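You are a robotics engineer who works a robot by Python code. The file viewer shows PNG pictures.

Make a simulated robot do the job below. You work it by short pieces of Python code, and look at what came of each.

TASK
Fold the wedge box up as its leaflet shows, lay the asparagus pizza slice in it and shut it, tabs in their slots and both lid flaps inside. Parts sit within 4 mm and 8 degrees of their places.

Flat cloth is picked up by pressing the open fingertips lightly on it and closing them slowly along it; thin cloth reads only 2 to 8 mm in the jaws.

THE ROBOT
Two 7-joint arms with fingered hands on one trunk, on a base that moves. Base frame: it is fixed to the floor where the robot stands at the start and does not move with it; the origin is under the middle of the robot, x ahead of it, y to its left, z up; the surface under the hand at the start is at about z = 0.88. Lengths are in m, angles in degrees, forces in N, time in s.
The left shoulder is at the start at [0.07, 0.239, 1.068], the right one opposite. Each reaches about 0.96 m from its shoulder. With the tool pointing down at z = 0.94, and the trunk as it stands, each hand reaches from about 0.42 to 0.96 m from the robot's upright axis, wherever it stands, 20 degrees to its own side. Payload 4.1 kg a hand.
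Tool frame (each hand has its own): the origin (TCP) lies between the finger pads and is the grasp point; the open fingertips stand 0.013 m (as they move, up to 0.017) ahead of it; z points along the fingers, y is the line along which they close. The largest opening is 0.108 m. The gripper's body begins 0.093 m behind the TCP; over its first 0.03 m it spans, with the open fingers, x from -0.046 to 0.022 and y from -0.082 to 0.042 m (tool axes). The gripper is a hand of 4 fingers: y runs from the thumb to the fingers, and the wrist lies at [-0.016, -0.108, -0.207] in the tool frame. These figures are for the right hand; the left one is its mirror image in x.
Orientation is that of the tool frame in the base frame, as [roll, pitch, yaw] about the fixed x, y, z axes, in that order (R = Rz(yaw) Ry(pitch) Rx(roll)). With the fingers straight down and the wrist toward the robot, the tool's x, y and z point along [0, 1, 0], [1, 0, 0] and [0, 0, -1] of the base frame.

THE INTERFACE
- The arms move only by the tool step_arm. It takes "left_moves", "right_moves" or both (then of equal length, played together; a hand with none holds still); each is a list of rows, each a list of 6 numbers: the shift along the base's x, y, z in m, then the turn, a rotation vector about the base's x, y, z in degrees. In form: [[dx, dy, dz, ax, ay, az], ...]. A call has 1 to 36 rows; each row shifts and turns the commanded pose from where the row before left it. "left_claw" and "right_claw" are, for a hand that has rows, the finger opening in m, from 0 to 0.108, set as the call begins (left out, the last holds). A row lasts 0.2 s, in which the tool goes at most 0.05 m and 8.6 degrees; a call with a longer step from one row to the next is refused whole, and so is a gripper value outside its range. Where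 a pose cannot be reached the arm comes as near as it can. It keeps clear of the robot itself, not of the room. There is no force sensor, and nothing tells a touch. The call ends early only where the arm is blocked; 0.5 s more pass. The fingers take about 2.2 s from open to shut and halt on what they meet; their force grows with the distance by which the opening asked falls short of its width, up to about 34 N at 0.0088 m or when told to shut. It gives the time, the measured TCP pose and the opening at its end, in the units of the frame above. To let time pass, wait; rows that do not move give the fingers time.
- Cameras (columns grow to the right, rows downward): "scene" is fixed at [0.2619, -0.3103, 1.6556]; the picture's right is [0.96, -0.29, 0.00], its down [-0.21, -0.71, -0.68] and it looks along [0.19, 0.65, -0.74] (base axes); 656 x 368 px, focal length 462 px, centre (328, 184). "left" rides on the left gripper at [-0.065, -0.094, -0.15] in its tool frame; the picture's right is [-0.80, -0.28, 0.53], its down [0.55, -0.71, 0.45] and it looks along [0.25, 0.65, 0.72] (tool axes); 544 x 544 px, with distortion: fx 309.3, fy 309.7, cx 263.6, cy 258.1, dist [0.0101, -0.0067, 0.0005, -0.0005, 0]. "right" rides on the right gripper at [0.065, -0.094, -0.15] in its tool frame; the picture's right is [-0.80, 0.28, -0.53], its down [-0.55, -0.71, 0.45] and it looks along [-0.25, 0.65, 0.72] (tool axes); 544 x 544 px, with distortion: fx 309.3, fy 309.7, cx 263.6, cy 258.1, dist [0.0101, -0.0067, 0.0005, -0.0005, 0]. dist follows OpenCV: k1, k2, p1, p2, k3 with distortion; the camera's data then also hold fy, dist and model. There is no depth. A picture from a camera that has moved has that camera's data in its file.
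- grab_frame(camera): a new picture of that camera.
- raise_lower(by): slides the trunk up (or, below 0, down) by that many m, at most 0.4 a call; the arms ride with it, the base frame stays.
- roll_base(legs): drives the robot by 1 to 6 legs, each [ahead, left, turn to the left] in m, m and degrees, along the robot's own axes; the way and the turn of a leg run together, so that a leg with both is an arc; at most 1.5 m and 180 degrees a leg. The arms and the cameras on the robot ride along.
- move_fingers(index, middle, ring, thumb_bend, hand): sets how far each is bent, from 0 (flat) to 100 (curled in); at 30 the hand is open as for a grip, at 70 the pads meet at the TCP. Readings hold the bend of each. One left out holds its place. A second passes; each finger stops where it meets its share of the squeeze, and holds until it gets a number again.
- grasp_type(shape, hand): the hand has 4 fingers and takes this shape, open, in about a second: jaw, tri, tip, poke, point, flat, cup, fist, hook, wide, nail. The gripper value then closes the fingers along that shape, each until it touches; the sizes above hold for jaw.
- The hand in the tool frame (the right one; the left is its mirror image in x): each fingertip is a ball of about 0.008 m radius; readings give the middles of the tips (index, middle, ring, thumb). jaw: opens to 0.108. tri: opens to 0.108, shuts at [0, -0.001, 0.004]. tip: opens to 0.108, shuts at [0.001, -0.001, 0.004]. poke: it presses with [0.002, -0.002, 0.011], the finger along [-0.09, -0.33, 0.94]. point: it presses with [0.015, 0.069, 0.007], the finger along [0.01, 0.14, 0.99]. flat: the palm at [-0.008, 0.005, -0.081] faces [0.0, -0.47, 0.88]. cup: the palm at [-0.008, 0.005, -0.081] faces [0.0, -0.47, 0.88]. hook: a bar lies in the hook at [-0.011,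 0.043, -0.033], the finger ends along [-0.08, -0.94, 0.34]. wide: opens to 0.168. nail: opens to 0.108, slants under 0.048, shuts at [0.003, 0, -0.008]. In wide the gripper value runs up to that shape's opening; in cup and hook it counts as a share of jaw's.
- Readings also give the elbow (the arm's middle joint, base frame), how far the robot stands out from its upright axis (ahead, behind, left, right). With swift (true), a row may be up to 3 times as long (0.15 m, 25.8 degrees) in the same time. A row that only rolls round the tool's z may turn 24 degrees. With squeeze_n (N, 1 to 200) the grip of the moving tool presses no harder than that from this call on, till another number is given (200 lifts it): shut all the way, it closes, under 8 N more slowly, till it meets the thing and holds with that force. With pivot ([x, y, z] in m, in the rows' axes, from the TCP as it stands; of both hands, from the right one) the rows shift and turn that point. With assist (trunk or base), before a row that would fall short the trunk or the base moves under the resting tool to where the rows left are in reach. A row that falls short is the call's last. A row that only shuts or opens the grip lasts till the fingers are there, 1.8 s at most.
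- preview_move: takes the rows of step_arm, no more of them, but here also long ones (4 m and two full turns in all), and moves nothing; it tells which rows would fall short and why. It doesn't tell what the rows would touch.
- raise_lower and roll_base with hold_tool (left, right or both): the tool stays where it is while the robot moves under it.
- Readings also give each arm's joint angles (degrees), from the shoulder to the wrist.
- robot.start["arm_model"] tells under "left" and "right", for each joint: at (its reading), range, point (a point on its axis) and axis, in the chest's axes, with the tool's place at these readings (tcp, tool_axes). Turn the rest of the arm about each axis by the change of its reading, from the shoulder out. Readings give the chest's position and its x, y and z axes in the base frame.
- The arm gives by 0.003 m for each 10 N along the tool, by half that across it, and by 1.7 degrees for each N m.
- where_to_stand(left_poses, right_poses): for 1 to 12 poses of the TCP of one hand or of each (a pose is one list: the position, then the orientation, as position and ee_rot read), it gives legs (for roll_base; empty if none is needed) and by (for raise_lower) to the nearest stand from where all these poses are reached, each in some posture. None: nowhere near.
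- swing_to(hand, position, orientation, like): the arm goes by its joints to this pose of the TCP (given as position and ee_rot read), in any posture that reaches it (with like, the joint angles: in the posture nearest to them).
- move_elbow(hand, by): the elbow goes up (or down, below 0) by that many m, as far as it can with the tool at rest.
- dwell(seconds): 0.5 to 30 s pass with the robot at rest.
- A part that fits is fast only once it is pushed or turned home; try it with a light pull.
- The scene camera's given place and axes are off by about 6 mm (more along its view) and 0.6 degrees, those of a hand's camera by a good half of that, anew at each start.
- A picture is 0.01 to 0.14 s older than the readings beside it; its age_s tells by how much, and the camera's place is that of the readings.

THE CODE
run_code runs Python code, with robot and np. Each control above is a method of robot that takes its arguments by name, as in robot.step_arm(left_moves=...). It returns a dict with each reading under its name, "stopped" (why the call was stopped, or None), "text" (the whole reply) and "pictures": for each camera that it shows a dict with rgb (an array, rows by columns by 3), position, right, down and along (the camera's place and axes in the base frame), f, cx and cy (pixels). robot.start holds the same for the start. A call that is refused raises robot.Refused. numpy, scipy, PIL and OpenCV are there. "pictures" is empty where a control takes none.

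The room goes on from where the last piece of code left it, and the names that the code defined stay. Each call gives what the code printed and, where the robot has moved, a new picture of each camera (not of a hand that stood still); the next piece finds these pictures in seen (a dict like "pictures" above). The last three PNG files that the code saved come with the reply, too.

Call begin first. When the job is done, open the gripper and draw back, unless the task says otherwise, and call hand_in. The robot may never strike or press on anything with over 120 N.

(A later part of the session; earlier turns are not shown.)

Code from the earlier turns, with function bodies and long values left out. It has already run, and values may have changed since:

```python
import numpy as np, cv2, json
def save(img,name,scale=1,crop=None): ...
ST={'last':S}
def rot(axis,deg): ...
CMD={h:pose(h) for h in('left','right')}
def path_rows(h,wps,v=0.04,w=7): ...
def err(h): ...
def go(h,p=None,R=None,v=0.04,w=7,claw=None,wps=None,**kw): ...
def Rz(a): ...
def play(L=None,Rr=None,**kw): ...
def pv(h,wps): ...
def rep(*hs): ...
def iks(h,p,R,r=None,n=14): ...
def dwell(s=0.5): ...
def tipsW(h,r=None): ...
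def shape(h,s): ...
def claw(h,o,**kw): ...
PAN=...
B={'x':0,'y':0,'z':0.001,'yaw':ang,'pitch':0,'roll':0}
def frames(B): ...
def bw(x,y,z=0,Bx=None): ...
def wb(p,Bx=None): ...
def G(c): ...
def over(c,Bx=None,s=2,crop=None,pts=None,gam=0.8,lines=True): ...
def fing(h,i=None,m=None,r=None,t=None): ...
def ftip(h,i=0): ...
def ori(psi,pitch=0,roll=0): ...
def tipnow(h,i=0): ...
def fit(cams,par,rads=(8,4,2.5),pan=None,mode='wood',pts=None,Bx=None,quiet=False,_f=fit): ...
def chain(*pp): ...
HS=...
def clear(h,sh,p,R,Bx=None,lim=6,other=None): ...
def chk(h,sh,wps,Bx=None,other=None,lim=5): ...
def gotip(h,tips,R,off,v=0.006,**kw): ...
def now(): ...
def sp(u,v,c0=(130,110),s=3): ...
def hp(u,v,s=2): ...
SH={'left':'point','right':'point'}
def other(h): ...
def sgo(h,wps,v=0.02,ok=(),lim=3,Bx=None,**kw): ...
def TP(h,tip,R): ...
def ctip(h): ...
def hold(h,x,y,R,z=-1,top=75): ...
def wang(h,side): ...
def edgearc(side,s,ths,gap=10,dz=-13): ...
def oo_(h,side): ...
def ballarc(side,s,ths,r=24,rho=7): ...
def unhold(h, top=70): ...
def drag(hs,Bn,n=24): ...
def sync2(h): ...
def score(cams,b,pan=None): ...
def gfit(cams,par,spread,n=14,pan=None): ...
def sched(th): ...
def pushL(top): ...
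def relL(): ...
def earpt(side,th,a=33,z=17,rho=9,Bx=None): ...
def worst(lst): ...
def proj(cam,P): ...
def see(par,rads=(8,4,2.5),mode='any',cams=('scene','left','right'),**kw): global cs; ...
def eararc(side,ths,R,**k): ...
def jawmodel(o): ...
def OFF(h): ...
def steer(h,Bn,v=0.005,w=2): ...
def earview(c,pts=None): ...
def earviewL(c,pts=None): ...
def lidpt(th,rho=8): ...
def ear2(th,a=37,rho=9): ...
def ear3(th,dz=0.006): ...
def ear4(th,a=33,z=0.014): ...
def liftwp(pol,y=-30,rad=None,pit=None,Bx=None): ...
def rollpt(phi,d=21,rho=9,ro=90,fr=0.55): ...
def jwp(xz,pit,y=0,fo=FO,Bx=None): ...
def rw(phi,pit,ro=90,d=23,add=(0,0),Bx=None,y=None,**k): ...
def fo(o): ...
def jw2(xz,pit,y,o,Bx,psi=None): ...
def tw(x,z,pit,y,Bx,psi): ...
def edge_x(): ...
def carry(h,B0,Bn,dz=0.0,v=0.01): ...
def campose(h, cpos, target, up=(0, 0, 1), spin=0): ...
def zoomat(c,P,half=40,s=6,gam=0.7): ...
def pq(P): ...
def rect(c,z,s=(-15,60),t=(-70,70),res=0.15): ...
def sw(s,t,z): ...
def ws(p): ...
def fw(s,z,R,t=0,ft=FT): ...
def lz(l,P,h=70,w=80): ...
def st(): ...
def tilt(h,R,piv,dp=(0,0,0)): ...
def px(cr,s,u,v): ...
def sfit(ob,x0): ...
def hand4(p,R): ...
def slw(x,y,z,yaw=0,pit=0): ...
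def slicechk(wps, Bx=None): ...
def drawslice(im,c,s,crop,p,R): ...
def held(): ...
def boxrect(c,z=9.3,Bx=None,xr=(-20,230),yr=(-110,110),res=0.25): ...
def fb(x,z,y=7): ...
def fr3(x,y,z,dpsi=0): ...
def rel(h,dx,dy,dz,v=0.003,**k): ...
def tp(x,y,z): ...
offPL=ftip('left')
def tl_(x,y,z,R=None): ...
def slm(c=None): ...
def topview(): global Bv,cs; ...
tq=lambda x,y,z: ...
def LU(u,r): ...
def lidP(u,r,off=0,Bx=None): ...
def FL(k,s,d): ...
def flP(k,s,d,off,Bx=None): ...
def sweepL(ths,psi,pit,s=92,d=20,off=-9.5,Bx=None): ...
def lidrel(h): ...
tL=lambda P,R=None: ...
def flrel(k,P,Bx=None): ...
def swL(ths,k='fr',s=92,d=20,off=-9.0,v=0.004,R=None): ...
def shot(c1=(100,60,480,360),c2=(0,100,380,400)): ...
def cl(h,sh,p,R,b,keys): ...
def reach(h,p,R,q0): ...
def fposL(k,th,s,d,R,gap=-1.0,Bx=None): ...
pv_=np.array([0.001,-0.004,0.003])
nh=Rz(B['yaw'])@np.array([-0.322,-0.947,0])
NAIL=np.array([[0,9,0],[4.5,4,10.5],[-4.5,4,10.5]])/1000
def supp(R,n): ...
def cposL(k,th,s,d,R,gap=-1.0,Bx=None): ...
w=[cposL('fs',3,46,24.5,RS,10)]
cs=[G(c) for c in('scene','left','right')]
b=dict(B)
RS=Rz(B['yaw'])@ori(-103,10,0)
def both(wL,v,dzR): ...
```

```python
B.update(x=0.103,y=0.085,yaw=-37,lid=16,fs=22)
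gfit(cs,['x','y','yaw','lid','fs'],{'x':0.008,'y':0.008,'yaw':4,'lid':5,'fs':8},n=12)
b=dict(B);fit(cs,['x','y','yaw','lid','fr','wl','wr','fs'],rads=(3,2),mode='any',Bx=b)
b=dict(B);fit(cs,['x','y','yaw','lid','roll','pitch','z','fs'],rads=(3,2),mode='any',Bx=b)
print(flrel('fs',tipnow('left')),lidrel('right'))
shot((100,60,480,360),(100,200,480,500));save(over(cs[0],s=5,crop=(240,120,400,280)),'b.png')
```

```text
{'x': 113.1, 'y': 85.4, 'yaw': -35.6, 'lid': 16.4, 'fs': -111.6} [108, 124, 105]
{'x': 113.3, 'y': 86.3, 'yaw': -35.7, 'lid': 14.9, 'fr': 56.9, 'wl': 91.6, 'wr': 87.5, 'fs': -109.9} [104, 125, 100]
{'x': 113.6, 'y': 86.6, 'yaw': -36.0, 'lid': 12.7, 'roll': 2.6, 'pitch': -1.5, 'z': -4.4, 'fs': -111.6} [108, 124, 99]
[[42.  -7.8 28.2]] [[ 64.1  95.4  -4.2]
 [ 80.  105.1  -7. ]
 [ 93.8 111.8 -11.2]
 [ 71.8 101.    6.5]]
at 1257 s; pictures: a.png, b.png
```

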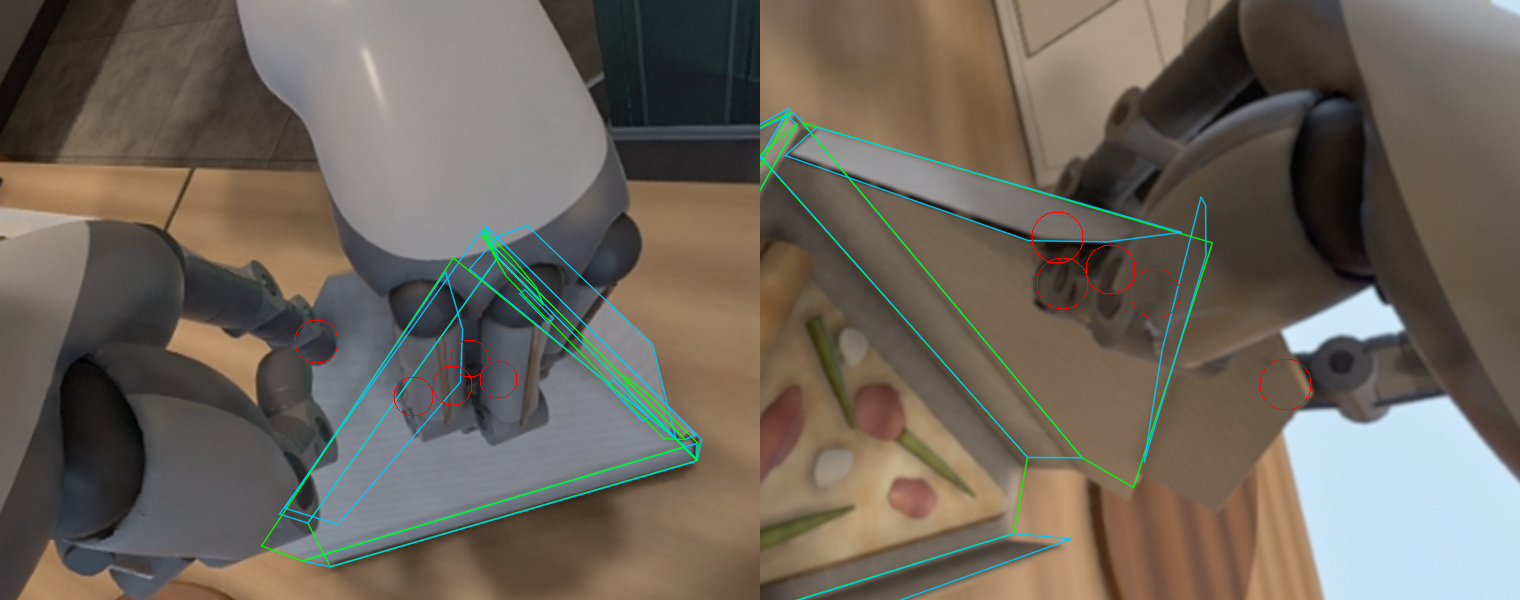

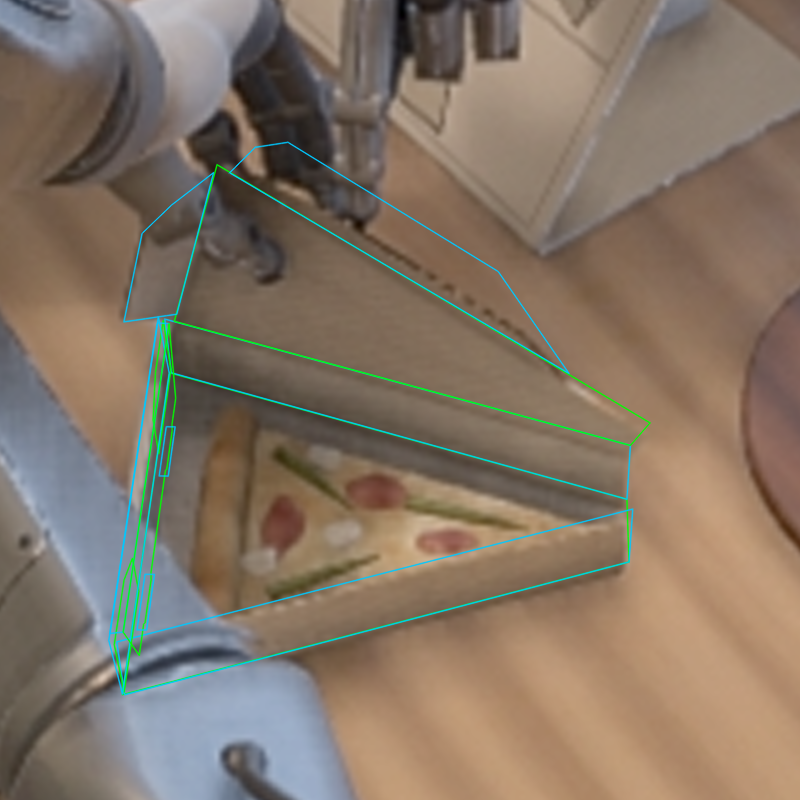

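```python
B.update(fs=15,wr=89,wl=90.5,lid=15.8)
nh=Rz(B['yaw'])@np.array([-0.322,-0.947,0])
go('left',CMD['left'][0]-nh*0.025+[0,0,0.04],v=0.01)
def fsaxes(Bx=None):
    F=frames(Bx or B)['lid'][0];a,b=PAN['fs'][1];c=(b-a)/np.linalg.norm(b-a);e=np.array([-c[1],c[0],0]);return F@c,F@e,F[:,2]
def RF(p,Bx=None,tw=0):
    c,e,m=fsaxes(Bx);p=np.radians(p);y=-np.cos(p)*m+np.sin(p)*e;z=-np.cos(p)*e-np.sin(p)*m
    return rot(m,tw)@np.c_[np.cross(y,z),y,z]
for yaw in(-35,-15):
    b=dict(B,lid=3,fs=0,yaw=yaw)
    for p_ in(30,50,65,83):
        R=RF(p_,b);P=flP('fs',55,-15,8.8,b)-R@[-0.003,-0.036,0.003]
        print(yaw,p_,np.round((P+R@[-0.016,-0.108,-0.207])*1000),[(np.round(q).tolist(),round(m_),np.round(el*1000).tolist()) for q,m_,el in iks('right',P,R,n=8)[:2]])
rep()
```

```text
-35 30 [ 125. -113.  240.] [([35.0, 18.0, -46.0, 90.0, 28.0, -25.0, 49.0], 41, [-133.0, -332.0, 201.0]), ([56.0, 32.0, -66.0, 74.0, -123.0, 4.0, -133.0], 39, [-49.0, -384.0, 324.0])]
-35 50 [  72. -103.  185.] [([23.0, 8.0, -36.0, 79.0, -43.0, -2.0, 100.0], 31, [-207.0, -282.0, 147.0]), ([21.0, 4.0, -33.0, 88.0, 4.0, -11.0, 48.0], 27, [-225.0, -258.0, 138.0])]
-35 65 [ 43. -82. 140.] [([13.0, -7.0, -24.0, 89.0, 28.0, -1.0, 8.0], 16, [-279.0, -193.0, 125.0]), ([13.0, -10.0, -22.0, 80.0, -17.0, 8.0, 50.0], 13, [-279.0, -178.0, 128.0])]
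-35 83 [ 24. -45.  84.] [([24.0, 10.0, -51.0, 87.0, 79.0, 45.0, -23.0], 33, [-205.0, -293.0, 148.0]), ([11.0, -13.0, -24.0, 78.0, 18.0, 27.0, 13.0], 10, [-293.0, -159.0, 129.0])]
-15 30 [192. -97. 240.] [([54.0, 22.0, -69.0, 60.0, -25.0, 21.0, 119.0], 45, [-51.0, -323.0, 291.0]), ([39.0, 3.0, -22.0, 77.0, 69.0, -50.0, -9.0], 26, [-118.0, -240.0, 206.0])]
-15 50 [ 139. -105.  185.] [([60.0, 30.0, -83.0, 86.0, 102.0, 23.0, 3.0], 53, [-34.0, -361.0, 337.0]), ([64.0, 28.0, -86.0, 62.0, -120.0, -28.0, -127.0], 44, [-22.0, -344.0, 352.0])]
-15 65 [105. -96. 140.] [([39.0, 21.0, -58.0, 85.0, 80.0, 19.0, -0.0], 44, [-121.0, -344.0, 215.0]), ([29.0, 11.0, -46.0, 79.0, 30.0, 12.0, 36.0], 34, [-172.0, -294.0, 167.0])]
-15 83 [ 74. -67.  84.] [([49.0, 21.0, -83.0, 80.0, 93.0, 59.0, 0.0], 44, [-78.0, -325.0, 254.0]), ([25.0, 5.0, -44.0, 74.0, 40.0, 31.0, 20.0], 28, [-201.0, -260.0, 149.0])]
left [274.6  95.7 230. ] [-170.1   -0.2  -40.7] open 0.0 err [ 1.6  1.3 -2.2] [-0.2 -0.1  0.1] q [75.7, 25.6, -49.8, 53.4, 95.9, -100.0, -89.1]
right [184.1  86.8 135.2] [174.8  22.1 134.8] open 0.0 err [0.5 1.9 4.2] [-0.3 -0.  -0.1] q [58.7, 18.5, -76.0, 97.3, 15.3, -71.1, 43.3]
at 1258 s; pictures: scene, left
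```

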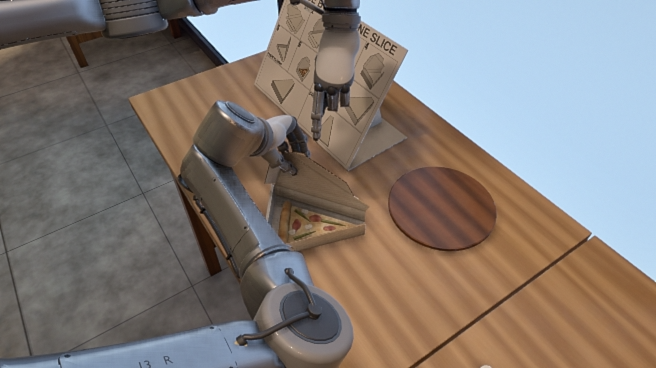

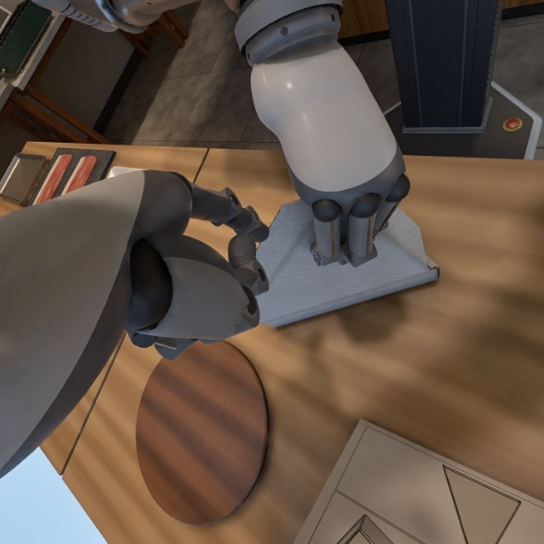

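```python
sgo('left',[(CMD['left'][0]+[-0.02,0.09,0.02],Rz(25)@CMD['left'][1])],v=0.025)
go('right',CMD['right'][0]+[0,0,0.006],v=0.002)
claw('right',0.0,squeeze_n=12)
go('right',wps=[tilt('right',Rz(9)@CMD['right'][1],pv_,[-0.004,-0.004,0.001])],w=2,v=0.003)
claw('right',0.03);SH['right']='jaw30';dwell(0.5)
cs=[G(c) for c in('scene','left','right')]
B.update(x=0.092,y=0.045,yaw=-20,lid=6,fs=8)
gfit(cs,['x','y','yaw','lid'],{'x':0.012,'y':0.015,'yaw':6,'lid':5},n=12)
print(lidrel('right'))
shot((100,60,480,360),(100,200,480,500));save(over(cs[0],s=5,crop=(240,120,400,280)),'b.png')
```

```text
Traceback (most recent call last):
  File "code239", line 1, in <module>
    sgo('left',[(CMD['left'][0]+[-0.02,0.09,0.02],Rz(25)@CMD['left'][1])],v=0.025)
    ~~~^^^^^^^^^^^^^^^^^^^^^^^^^^^^^^^^^^^^^^^^^^^^^^^^^^^^^^^^^^^^^^^^^^^^^^^^^^^
  File "code55", line 14, in sgo
    if bad: raise RuntimeError('path not clear: %s'%bad)
            ^^^^^^^^^^^^^^^^^^^^^^^^^^^^^^^^^^^^^^^^^^^^
RuntimeError: path not clear: {'idx-other.palm': 5.0}
at 1258 s; pictures: none, as the robot has not moved
```

```python
w=[(CMD['left'][0]+[0.02,0.04,0.0],Rz(12)@CMD['left'][1]),(CMD['left'][0]+[-0.0,0.14,0.0],Rz(35)@CMD['left'][1])]
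print(pv('left',w),chk('left','point',w,None,other('left'),20))
sgo('left',w,v=0.025)
go('right',CMD['right'][0]+[0,0,0.006],v=0.002)
claw('right',0.0,squeeze_n=12)
go('right',wps=[tilt('right',Rz(9)@CMD['right'][1],pv_,[-0.004,-0.004,0.001])],w=2,v=0.003)
claw('right',0.03);SH['right']='jaw30';dwell(0.5)
cs=[G(c) for c in('scene','left','right')]
B.update(x=0.092,y=0.045,yaw=-20,lid=6,fs=8)
gfit(cs,['x','y','yaw','lid'],{'x':0.012,'y':0.015,'yaw':6,'lid':5},n=12)
print(lidrel('right'))
shot((100,20,480,320),(100,200,480,500));save(over(cs[0],s=5,crop=(240,120,400,280)),'b.png')
```

```text
every row is in reach {'idx-other.idx': 32.0, 'idx-other.palm': 28.0}
{'x': 100.0, 'y': 58.6, 'yaw': -25.6, 'lid': 3.9} [158, 155, 120]
[[ 58.6  97.7 -21. ]
 [ 75.5 104.3 -23.1]
 [ 89.8 113.7 -27. ]
 [ 75.6 102.1  22.8]]
at 1266 s; pictures: scene, right, left, a.png, b.png
```

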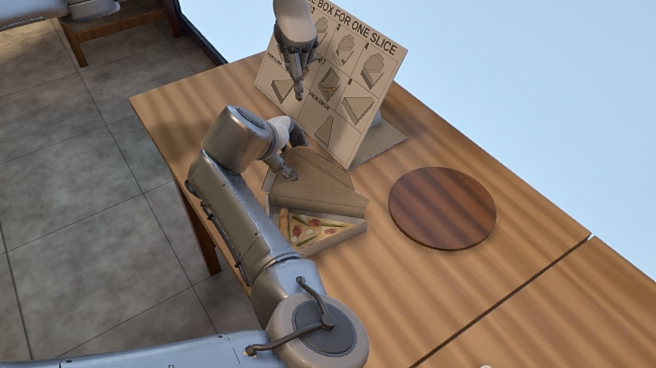

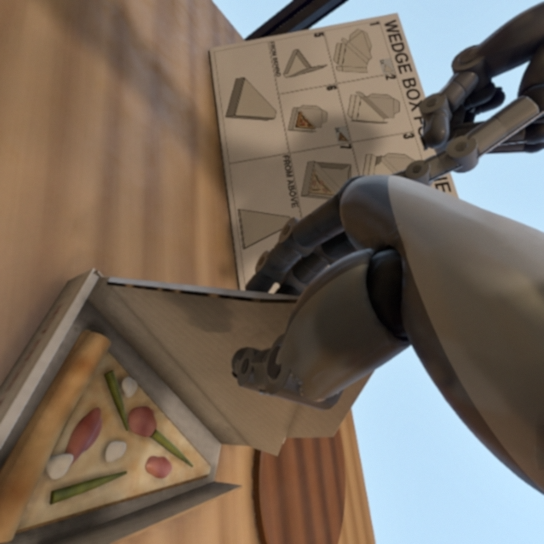

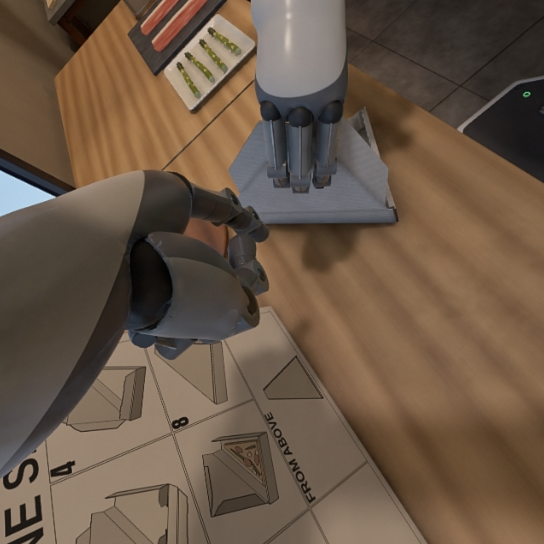

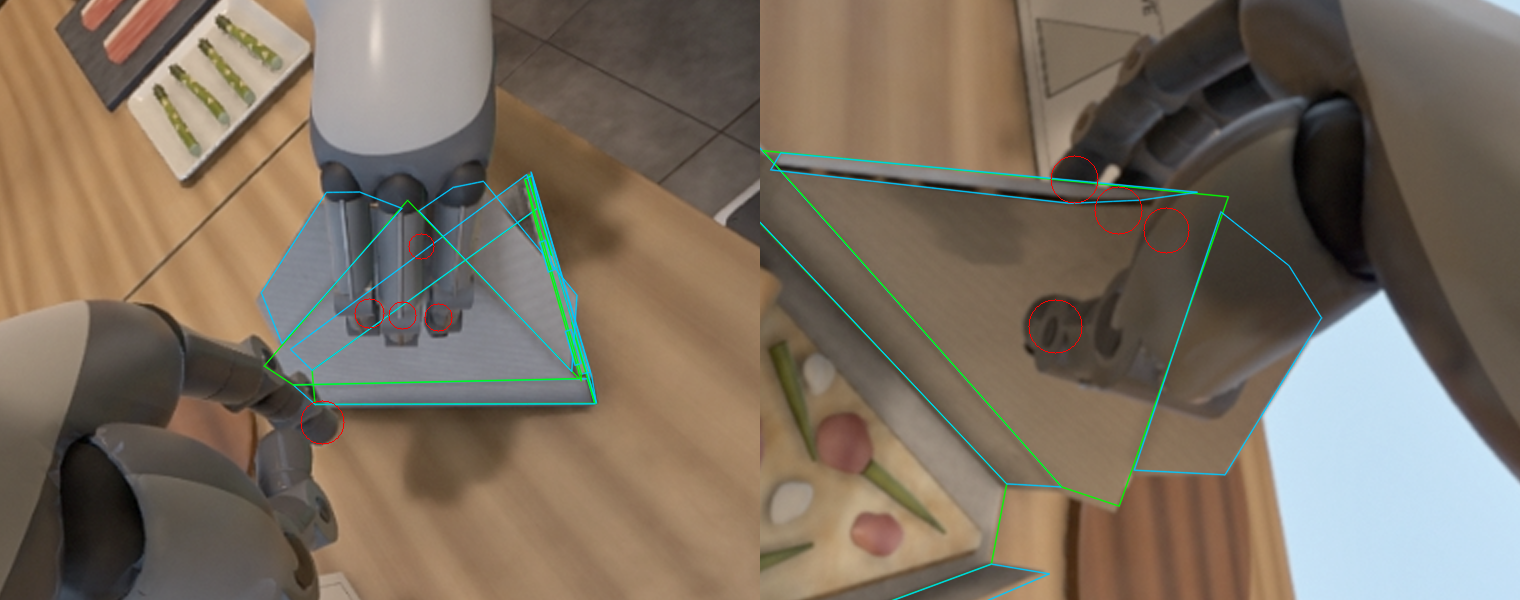

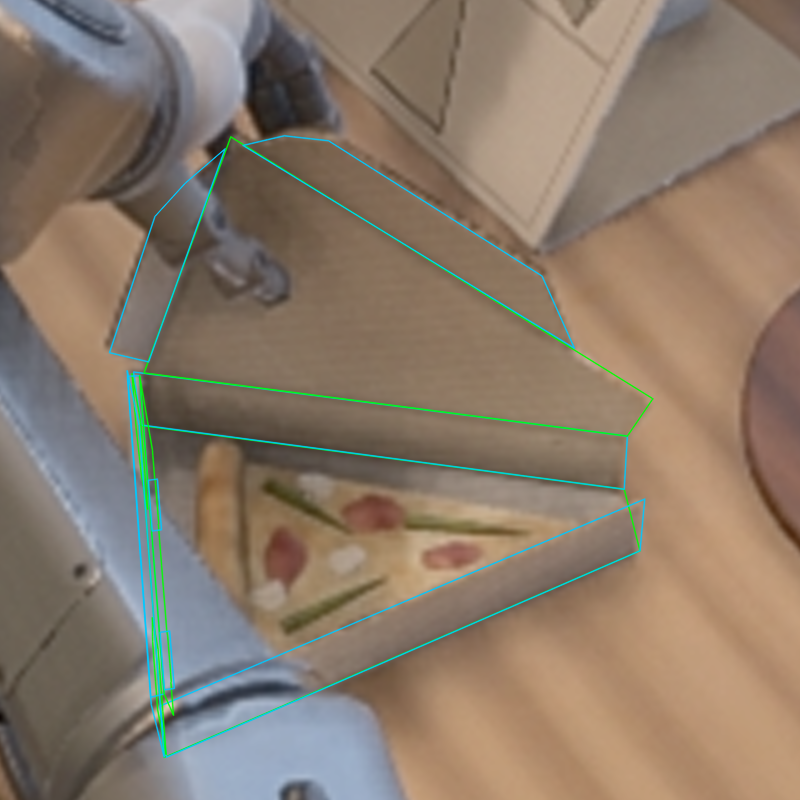

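```python
B['fs']=4
R1=Rz(B['yaw'])@ori(71.2,-5,-12)
w=[(lidP(72,108,1),R1),(lidP(62,195,3),R1),(lidP(100,215,70),Rz(B['yaw'])@ori(71.2,-15,15))]
print(chk('right','jaw30',w,None,other('right'),12),pv('right',w))
sgo('right',w,v=0.015,w=5,ok=('th-fr',))
FB={}
for bd,t in((60,46),(70,46),(74,46),(78,46),(82,46),(86,46)):
    fing('right',bd,bd,bd,t);dwell(0.5);FB[bd]=np.array(ST['last']['right_fingertips'])*1000;print(bd,ST['last']['right_bend'],np.round(FB[bd],1).tolist())
    if bd==78: cL=G('left')
save(over(cL,s=3,crop=(150,0,480,250),lines=False),'a.png')
```

```text
{'idx-lid': 11.0, 'th-fr': 9.0, 'idx-fs': 12.0, 'idx-fr': 11.0} every row is in reach
60 [60.0, 60.0, 60.0, 48.0] [[9.4, 20.8, 3.7], [-10.3, 21.6, 3.7], [-28.3, 21.9, 1.6], [-3.8, -40.1, 3.0]]
70 [70.0, 69.0, 69.0, 51.0] [[8.9, 7.3, 4.5], [-9.1, 8.1, 4.0], [-27.8, 9.7, 1.1], [-3.9, -40.8, 3.6]]
74 [73.0, 74.0, 74.0, 53.0] [[7.6, 0.1, 0.3], [-9.6, -1.2, -3.5], [-27.6, -1.3, -7.9], [-4.2, -42.2, 3.6]]
78 [78.0, 78.0, 78.0, 55.0] [[5.1, -8.9, -9.2], [-10.1, -8.0, -11.2], [-27.9, -9.6, -16.1], [-4.9, -43.2, 2.8]]
82 [82.0, 82.0, 82.0, 12.0] [[3.7, -15.4, -20.6], [-10.8, -12.5, -21.4], [-27.9, -15.1, -26.1], [-6.2, -51.6, 2.1]]
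86 [86.0, 86.0, 86.0, 15.0] [[4.5, -17.2, -30.6], [-10.7, -14.6, -32.0], [-27.3, -18.0, -37.1], [-6.6, -61.7, 1.5]]
at 1280 s; pictures: scene, right, a.png
```

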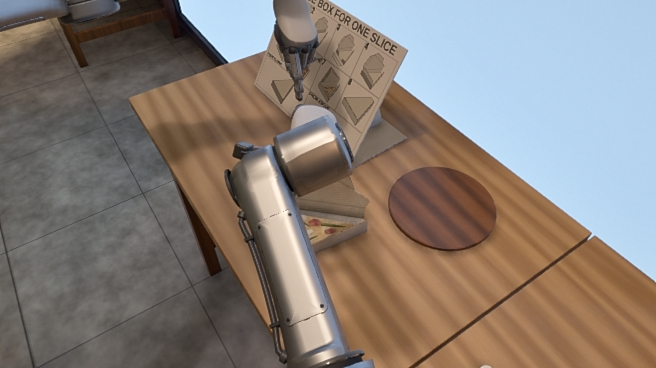

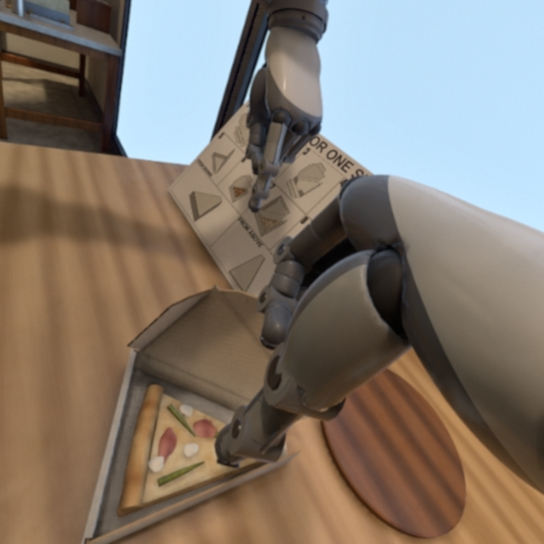

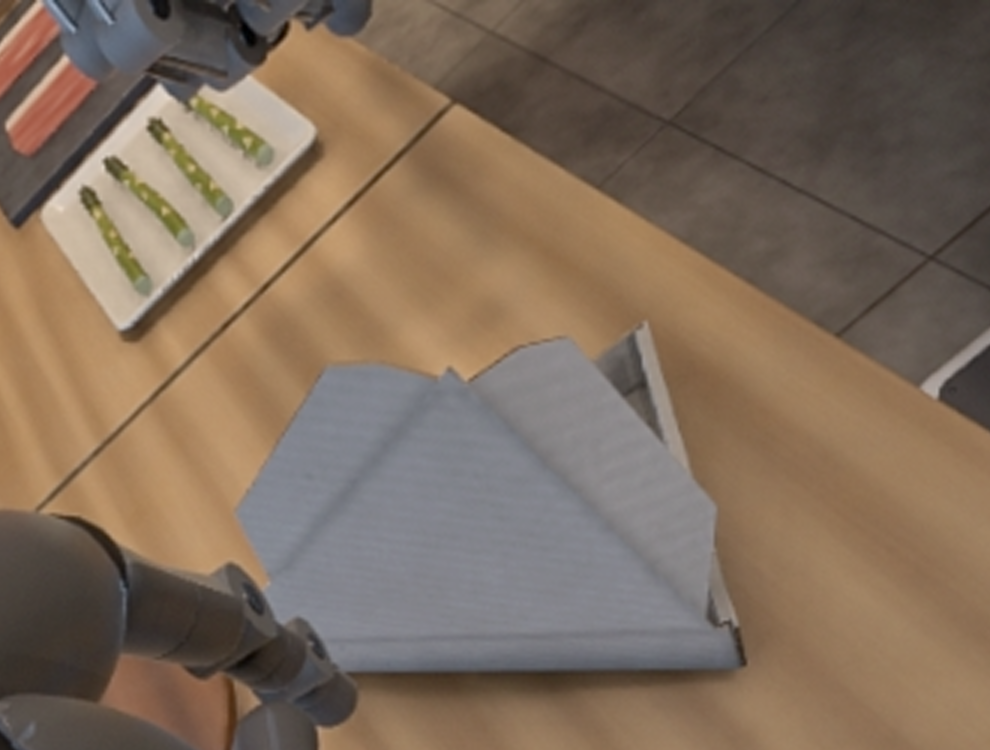

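```python
fing('right',82,82,80,55);dwell(0.6);TR=np.array(ST['last']['right_fingertips']);print(ST['last']['right_bend'],np.round(TR*1000,1).tolist())
def RLb(Bx=None): return Rz((Bx or B)['yaw'])@ori(-55,0,0)
GRV=np.array([0.0005,0.0615,0.004])
def brace(d,z=19,Bx=None):
    R=RLb(Bx);return (bw(-0.9-0.58*d,86.2+0.81*d,z,Bx or B)-R@GRV,R)
w=[(brace(40,150)[0],RLb())]
print(pv('left',w+[brace(25),brace(3)]))
sgo('left',w,v=0.03)
shape('left','jaw');claw('left',0.108);SH['left']='jaw108'
print(ST['last']['left_fingertips'])
print(chk('left','jaw108',[brace(25),brace(3)],None,other('left'),12))
sgo('left',[brace(25,40),brace(20)],v=0.02)
see(['x','y','yaw','lid'],rads=(5,3,2));print(np.round([wb(t) for t in tipsW('left')],1))
def shot(c1=(100,60,480,360),c2=(0,100,380,400)):
    T=np.vstack([tipsW('right'),tipsW('left')])
    save(np.hstack([over(cs[1],s=2,crop=c1,pts=T),over(cs[2],s=2,crop=c2,pts=T)]),'a.png')
shot((100,60,480,360),(0,240,380,540))
```

```text
[82.0, 82.0, 80.0, 16.0] [[4.7, -15.2, -19.6], [-11.5, -13.3, -22.0], [-27.5, -12.4, -20.8], [-5.9, -53.0, 2.7]]
every row is in reach
[[-0.0088, 0.0624, 0.0037], [0.0084, 0.0605, 0.0043], [0.0265, 0.0619, 0.0004], [0.0075, -0.0621, 0.0028]]
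{'idx-table': 10.0, 'th-table': 12.0, 'idx-wl': -1.0, 'idx-el': -1.0, 'idx-ro': -3.0, 'idx-rs': -2.0, 'idx-lid': -1.0, 'idx-fr': 3.0, 'idx-ri': 2.0}
1287.6 {'x': 99.6, 'y': 57.6, 'yaw': -25.5, 'lid': 2.7} [105, 135, 210]
[[-20.3 100.8  17.5]
 [ -7.5 111.3  15.3]
 [  8.1 120.5  19.2]
 [-78.4 211.4  16.8]]
at 1288 s; pictures: scene, right, left, a.png
```

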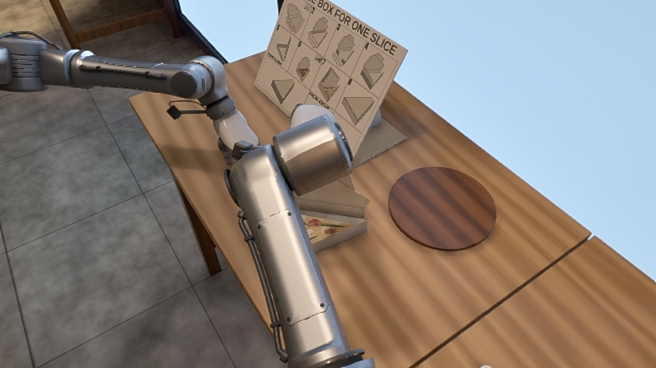

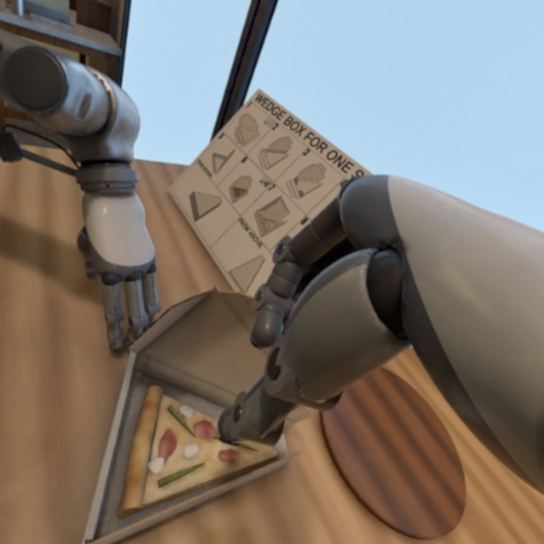

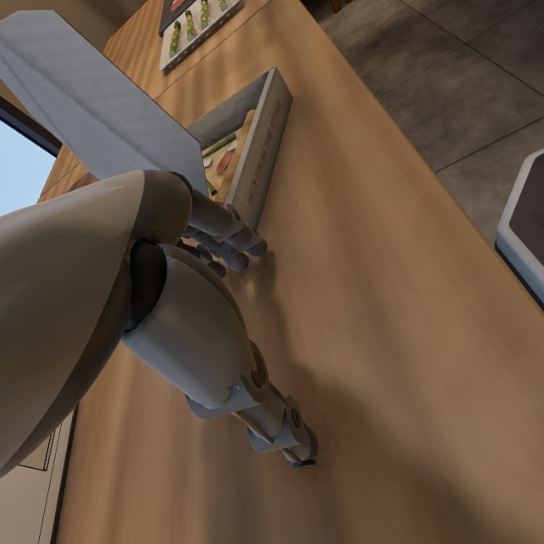

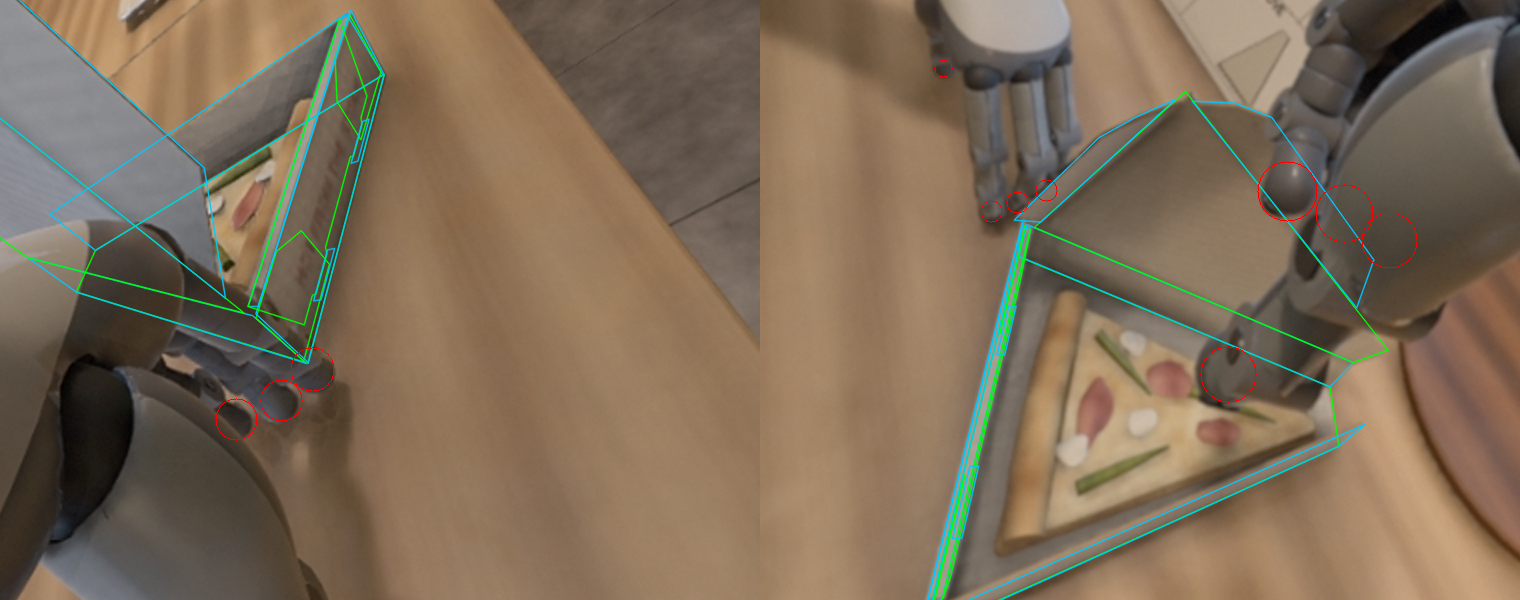

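```python
fing('left',t=97);dwell(0.5);SH['left']='f3';print(ST['last']['left_fingertips'])
def RLb(Bx=None): return Rz((Bx or B)['yaw'])@ori(-55,-8,0)
print(chk('left','f3',[brace(20,21),brace(5,21)],None,other('left'),8))
go('left',wps=[brace(18,21),brace(6,21)],v=0.004)
print(np.round([wb(t) for t in tipsW('left')],1))
f_=lambda x,dy,t:chain((x,35-dy,-85,10),(x,22-dy*0.5,-33,10),(x,1,-15,9),(*t,8))
HS['wr']=dict(idx=np.vstack([f_(7,0,TR[0]*1000),f_(-10,0,TR[1]*1000),f_(-27,8,TR[2]*1000)]),th=chain((5,-28,-105,17),(3,-34,-75,17),(0,-42,-46,13),(-4,-52,-15,10),(*TR[3]*1000,8)))
SH['right']='wr'
FT=TR[:3].mean(0);TT=TR[3]
FN=np.array([[0,-10.5,4],[0,0,9]])/1000;TN=np.array([[0,-4,10.5],[0,-9,0]])/1000
def supp2(N,R,n):
    c=np.vstack([N@R.T,n*0.008]);k=c@n;w=np.exp((k-k.max())/0.0008);return (w@c)/w.sum()+n*(k.max()-(w@k)/w.sum())
def wrench(th,s=66,d=24,gf=-1.0,gt=-0.5,Bx=None):
    b=dict(Bx or B);b['fs']=th;F=frames(b);n=F['fs'][0][:,2];m=F['lid'][0][:,2];best=None
    for p_ in np.arange(10,100,0.25):
        R=RF(p_,b);P=flP('fs',s,d,-0.85-gf,b)-supp2(FN,R,n)-R@FT
        e=(P+R@TT+supp2(TN,R,-m)-F['lid'][1])@m*1000-0.85-gt
        if best is None or abs(e)<best[0]: best=(abs(e),P,R,p_)
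    return best[1:]
for th in(4,20,40,60,80,95):
    P,R,p_=wrench(th);b=dict(B,fs=th)
    print(th,p_,flrel('fs',P+R@FT,b)[0],flrel('fs',P+R@TT,dict(B,fs=0))[0],np.round((P+R@[-0.016,-0.108,-0.207])*1000),clear('right','wr',P,R,b,12,other('right')))
```

```text
[[-0.0081, 0.0618, 0.0021], [0.0084, 0.0605, 0.0043], [0.0265, 0.0619, 0.0004], [-0.0088, 0.0276, -0.0245]]
{'idx-wl': 1.0, 'idx-el': 1.0, 'idx-ro': -1.0, 'idx-rs': -0.0, 'idx-lid': 2.0, 'idx-fr': 7.0, 'idx-ri': 4.0}
[[-12.2  87.7  18.2]
 [  1.6  98.3  16.5]
 [ 17.  107.9  20.5]
 [-30.9 110.4  47.6]]
4 40.75 [66.  24.7 -7.8] [ 60.5 -18.3   8.4] [ 128. -133.  218.] ['idx-fs -1', 'th-lid -0', 'th-fs 8']
20 50.5 [66.  26.  -7.8] [ 60.5 -18.2   8.4] [ 103. -132.  192.] ['idx-fs -2', 'th-lid -0', 'th-fs 9']
40 63.75 [66.  27.9 -7.8] [ 60.5 -19.2   8.3] [  73. -121.  152.] ['idx-fs -2', 'th-lid -1']
60 73.75 [66.  29.3 -9.1] [ 60.5 -21.9   9.3] [  53. -107.  120.] ['idx-fs -1', 'th-lid 0']
80 79.0 [ 66.   27.7 -10.4] [ 60.5 -28.1   9.9] [ 42. -95.  99.] ['idx-fs 0', 'th-lid 1', 'th-fs 11']
95 79.5 [ 66.  25. -11.] [ 60.5 -34.2  10. ] [ 39. -91.  93.] ['idx-fs 0', 'th-lid 1', 'th-fs 10']
at 1291 s; pictures: scene, left
```

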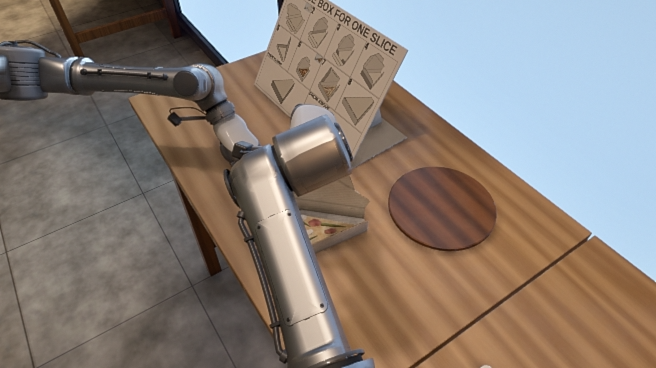

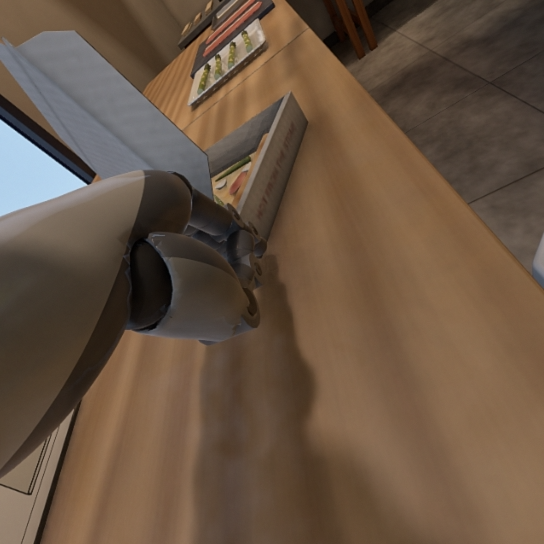

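```python
def entry(p_,de,s=66):
    c,e,m=fsaxes();R=RF(p_);mid=(FT+TT)/2
    P=flP('fs',s,23,0,dict(B,fs=0))-R@FT;P=P-m*(((P+R@mid)-flP('fs',s,0,0))@m-0.001)
    return (P+e*de/1000,R)
w0=[(entry(18,45)[0]+fsaxes()[2]*0.0,RF(18)),entry(18,0)]
wf=[wrench(t,d=23)[:2] for t in(4,20,40,60,80,95)]
print(chk('right','wr',w0,None,other('right'),14))
print(pv('right',w0+wf))
sgo('right',w0[:1],v=0.02);rep('right')
see(['x','y','yaw','lid'],rads=(5,3,2));print(flrel('fs',tipsW('right')))
shot((0,0,380,300),(0,140,380,440))
```

```text
{'th-fs': 5.0, 'idx-fs': 6.0, 'th-lid': 7.0}
every row is in reach
right [253.3  57.  197. ] [158.3 -36.2 138. ] open 0.0307 err [ 1.5  0.3 -0.6] [-0.4 -0.4  0.1] q [52.6, 28.5, -49.7, 86.2, 77.7, -35.2, 19.1]
1292.7 {'x': 99.3, 'y': 57.9, 'yaw': -25.8, 'lid': 2.3} [194, 156, 48]
[[ 50.8  65.3 -17.9]
 [ 66.9  68.2 -19.4]
 [ 82.9  67.4 -20.7]
 [ 62.   34.5  13.2]]
at 1293 s; pictures: scene, right, a.png
```

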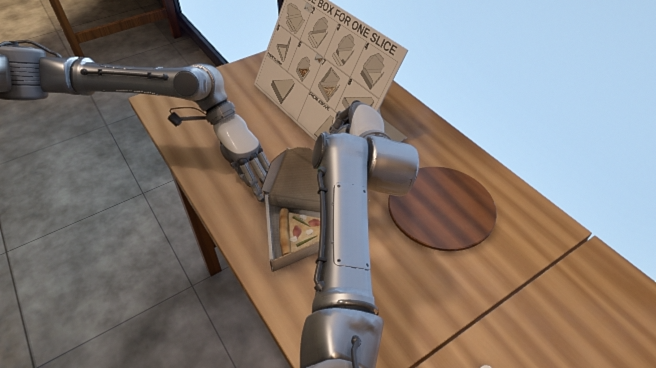

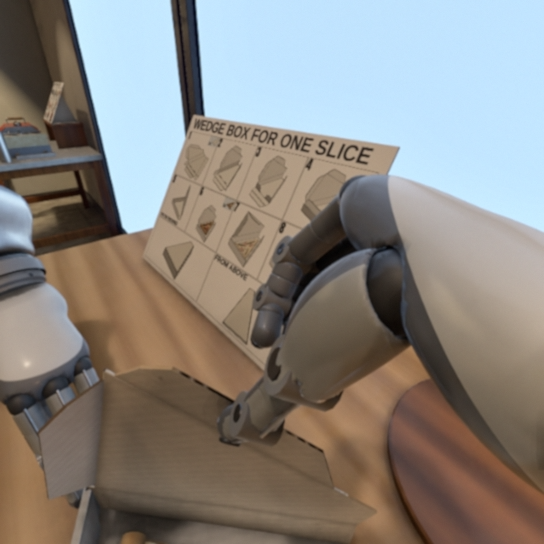

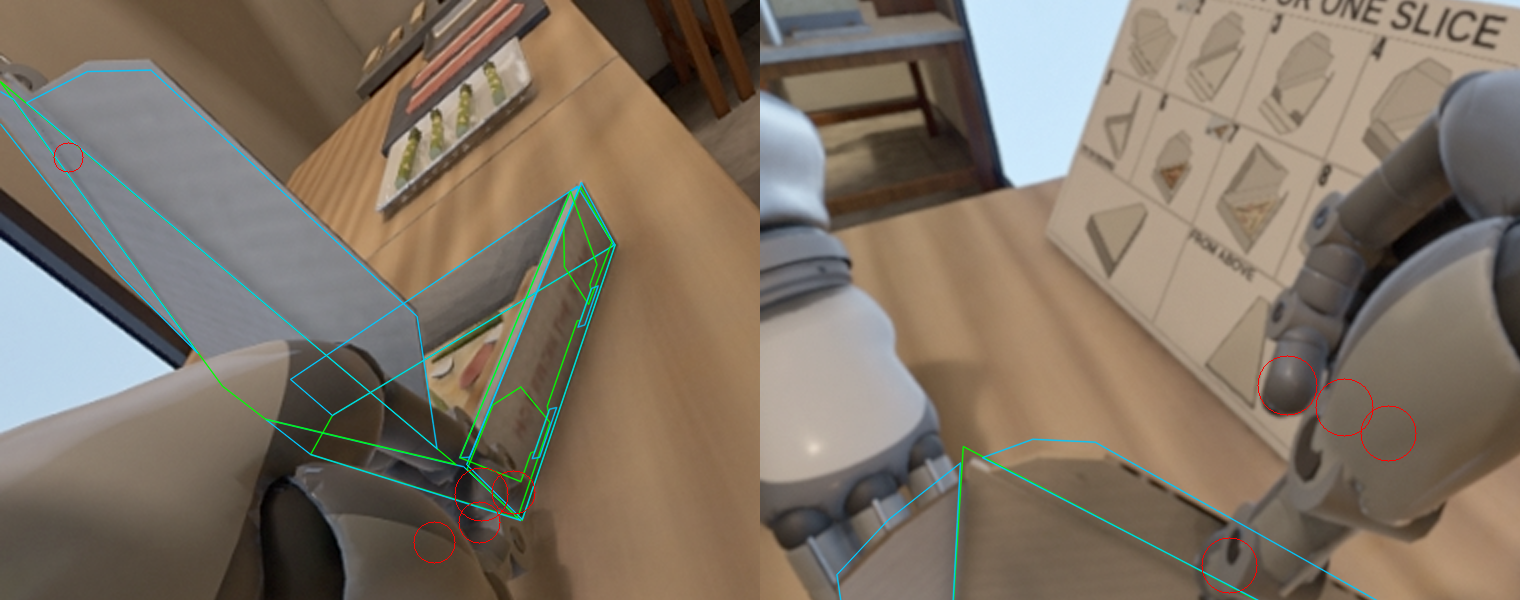

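```python
B['lid']=3.5
go('right',wps=[entry(18,40),entry(18,0)],v=0.008)
go('right',wps=[wrench(t,d=23)[:2] for t in(4,20,40)],v=0.004,w=2.5)
B['fs']=32
see(['x','y','yaw','lid','fs'],rads=(8,5,2.5));print(flrel('fs',tipsW('right')),lidrel('right')[3],ST['last']['right_fingertips'],ST['last']['left_fingertips'])
shot((0,0,380,300),(0,240,380,540));save(over(cs[0],s=5,crop=(230,110,390,270)),'b.png');rep('right')
```

```text
1298.6 {'x': 99.5, 'y': 58.4, 'yaw': -25.6, 'lid': 8.7, 'fs': 10.5} [157, 194, 19]
[[ 49.2  23.7  -5.6]
 [ 65.2  27.2  -4.5]
 [ 80.4  27.6  -5.8]
 [ 61.1 -27.3  13.2]] [93.7 91.4  8. ] [[0.0046, -0.0155, -0.0197], [-0.0115, -0.0133, -0.022], [-0.0266, -0.0118, -0.0205], [-0.0072, -0.0657, 0.0012]] [[-0.009, 0.0615, 0.0028], [0.0101, 0.061, 0.0053], [0.0265, 0.0619, 0.0004], [-0.0124, 0.0356, -0.0314]]
right [226.3  52.2 177.9] [112.8 -36.3 138.3] open 0.0407 err [-0.3  0.9  0.3] [-0.6 -0.1  0.4] q [19.0, 7.3, -32.8, 91.6, 33.9, -0.9, 20.1]
at 1299 s; pictures: scene, right, a.png, b.png
```

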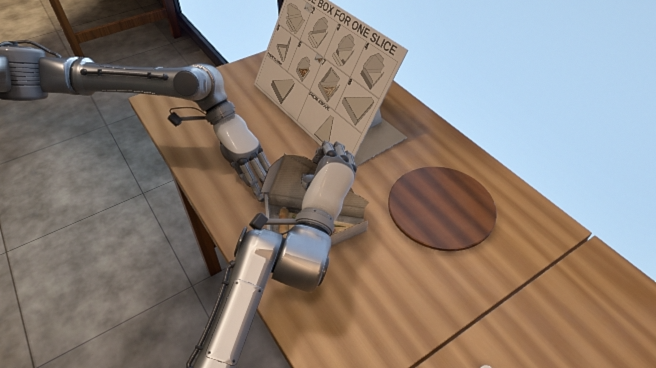

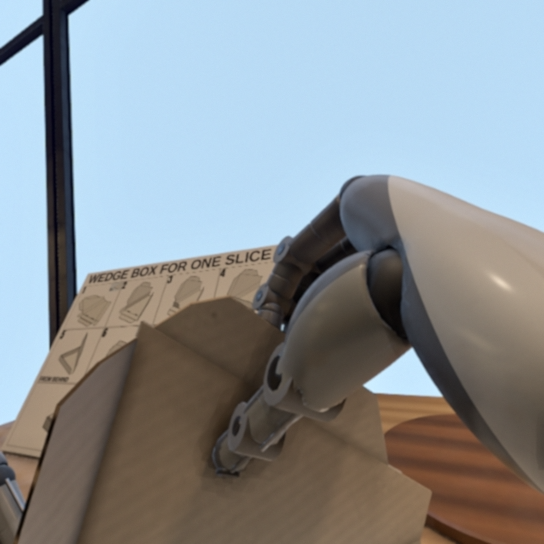

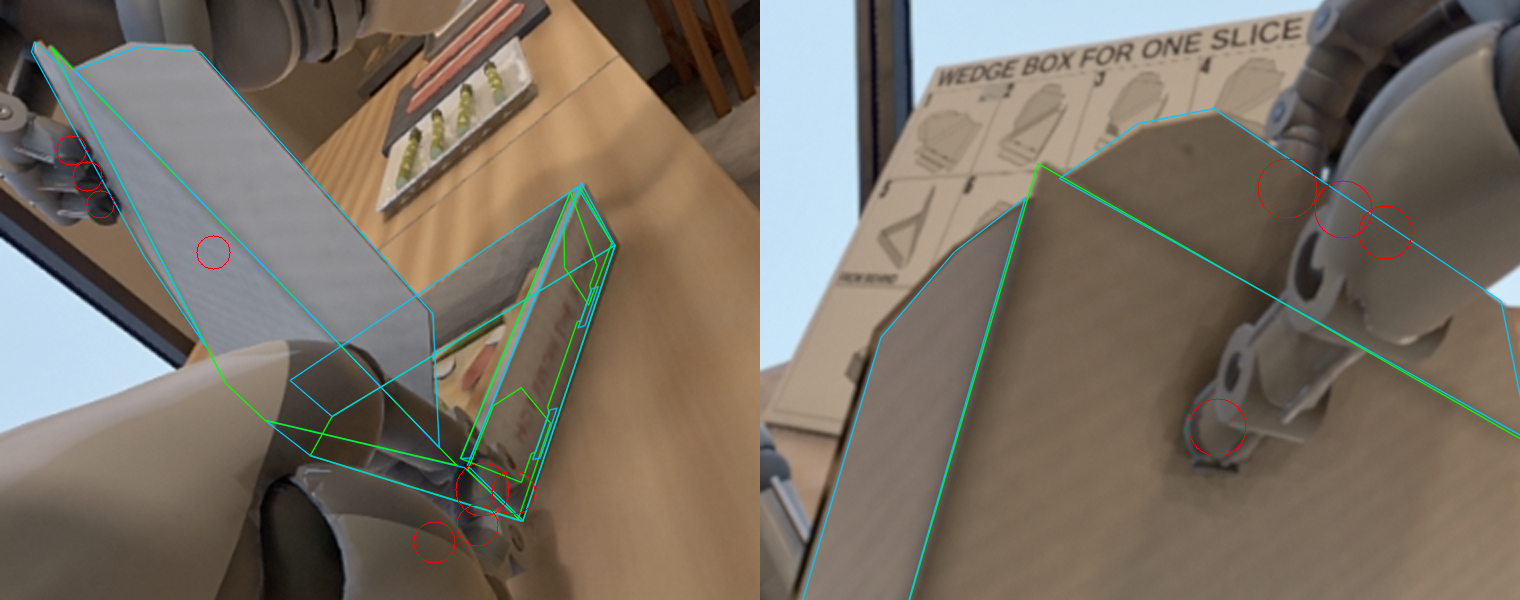

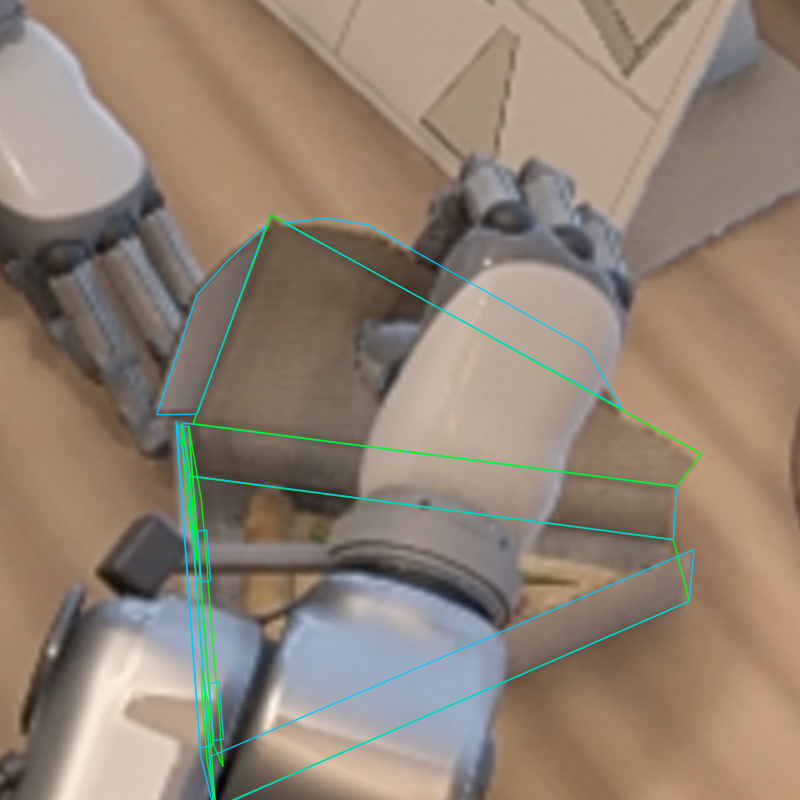

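```python
dwell(0.6);TR=np.array(ST['last']['right_fingertips']);print(np.round(TR*1000,1).tolist(),ST['last']['right_bend'])
FT=TR[:3].mean(0);TT=TR[3]
HS['wr']['th']=chain((5,-28,-105,17),(3,-38,-75,17),(0,-48,-46,13),(-4,-61,-15,10),(*TR[3]*1000,8))
for th,l in((25,5),(40,2),(60,1),(80,1),(95,1)):
    b=dict(B,lid=l);P,R,p_=wrench(th,d=23,Bx=b);b['fs']=th
    print(th,p_,flrel('fs',P+R@FT,b)[0],flrel('fs',P+R@TT,dict(b,fs=0))[0],np.round((P+R@[-0.016,-0.108,-0.207])*1000),clear('right','wr',P,R,b,12,other('right')))
w=[wrench(t,d=23,Bx=dict(B,lid=l))[:2] for t,l in((25,5),(42,2))]
print(pv('right',w+[wrench(t,d=23,Bx=dict(B,lid=1))[:2] for t in(60,80,95)]))
go('right',wps=w,v=0.003,w=1.5)
B['fs']=35;B['lid']=3
see(['x','y','yaw','lid','fs'],rads=(8,5,2.5));print(flrel('fs',tipsW('right')),lidrel('right')[3],ST['last']['right_fingertips'],ST['last']['left_fingertips'])
shot((0,0,380,300),(0,240,380,540));rep('right')
```

```text
[[4.6, -15.5, -19.7], [-11.5, -13.3, -22.0], [-26.6, -11.8, -20.5], [-7.2, -65.7, 1.2]] [82.0, 82.0, 80.0, 21.0]
25 61.75 [66.  23.7 -7.9] [ 62.  -31.5   8.3] [  78. -120.  148.] ['idx-fs -2', 'th-lid -1']
40 68.75 [66.  25.5 -7.9] [ 62.  -32.    8.8] [  67. -108.  139.] ['idx-fs -2', 'th-lid 0']
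60 77.75 [66.  28.1 -8.6] [ 62.  -34.1   9.6] [ 51. -94. 114.] ['idx-fs -1', 'th-lid 1']
80 82.25 [ 66.   27.2 -10.2] [ 62.  -39.9  10.3] [ 41. -85.  96.] ['idx-fs -0', 'th-lid 2']
95 82.75 [ 66.   24.6 -11. ] [ 62.  -45.7  10.3] [ 38. -81.  90.] ['idx-fs 0', 'th-lid 2']
every row is in reach
1301.0 {'x': 99.0, 'y': 59.0, 'yaw': -24.8, 'lid': 4.3, 'fs': 20.2} [179, 184, 21]
[[ 51.6  25.8  -3.1]
 [ 66.7  29.8  -2.5]
 [ 81.6  28.7  -3.5]
 [ 63.6 -25.6  17.8]] [95.1 89.2  7.8] [[0.0034, -0.0145, -0.0199], [-0.0118, -0.0118, -0.0225], [-0.0266, -0.0118, -0.0205], [-0.0083, -0.0663, 0.0001]] [[-0.009, 0.0615, 0.0028], [0.0096, 0.0605, 0.0042], [0.0265, 0.0619, 0.0004], [-0.0105, 0.0361, -0.0311]]
right [229.9  54.6 179.2] [108.4 -36.6 137.2] open 0.0413 err [0.2 0.8 0.9] [-0.7  0.4  0.5] q [17.4, 3.6, -31.2, 89.7, 32.6, 3.5, 17.5]
at 1301 s; pictures: scene, right, a.png
```

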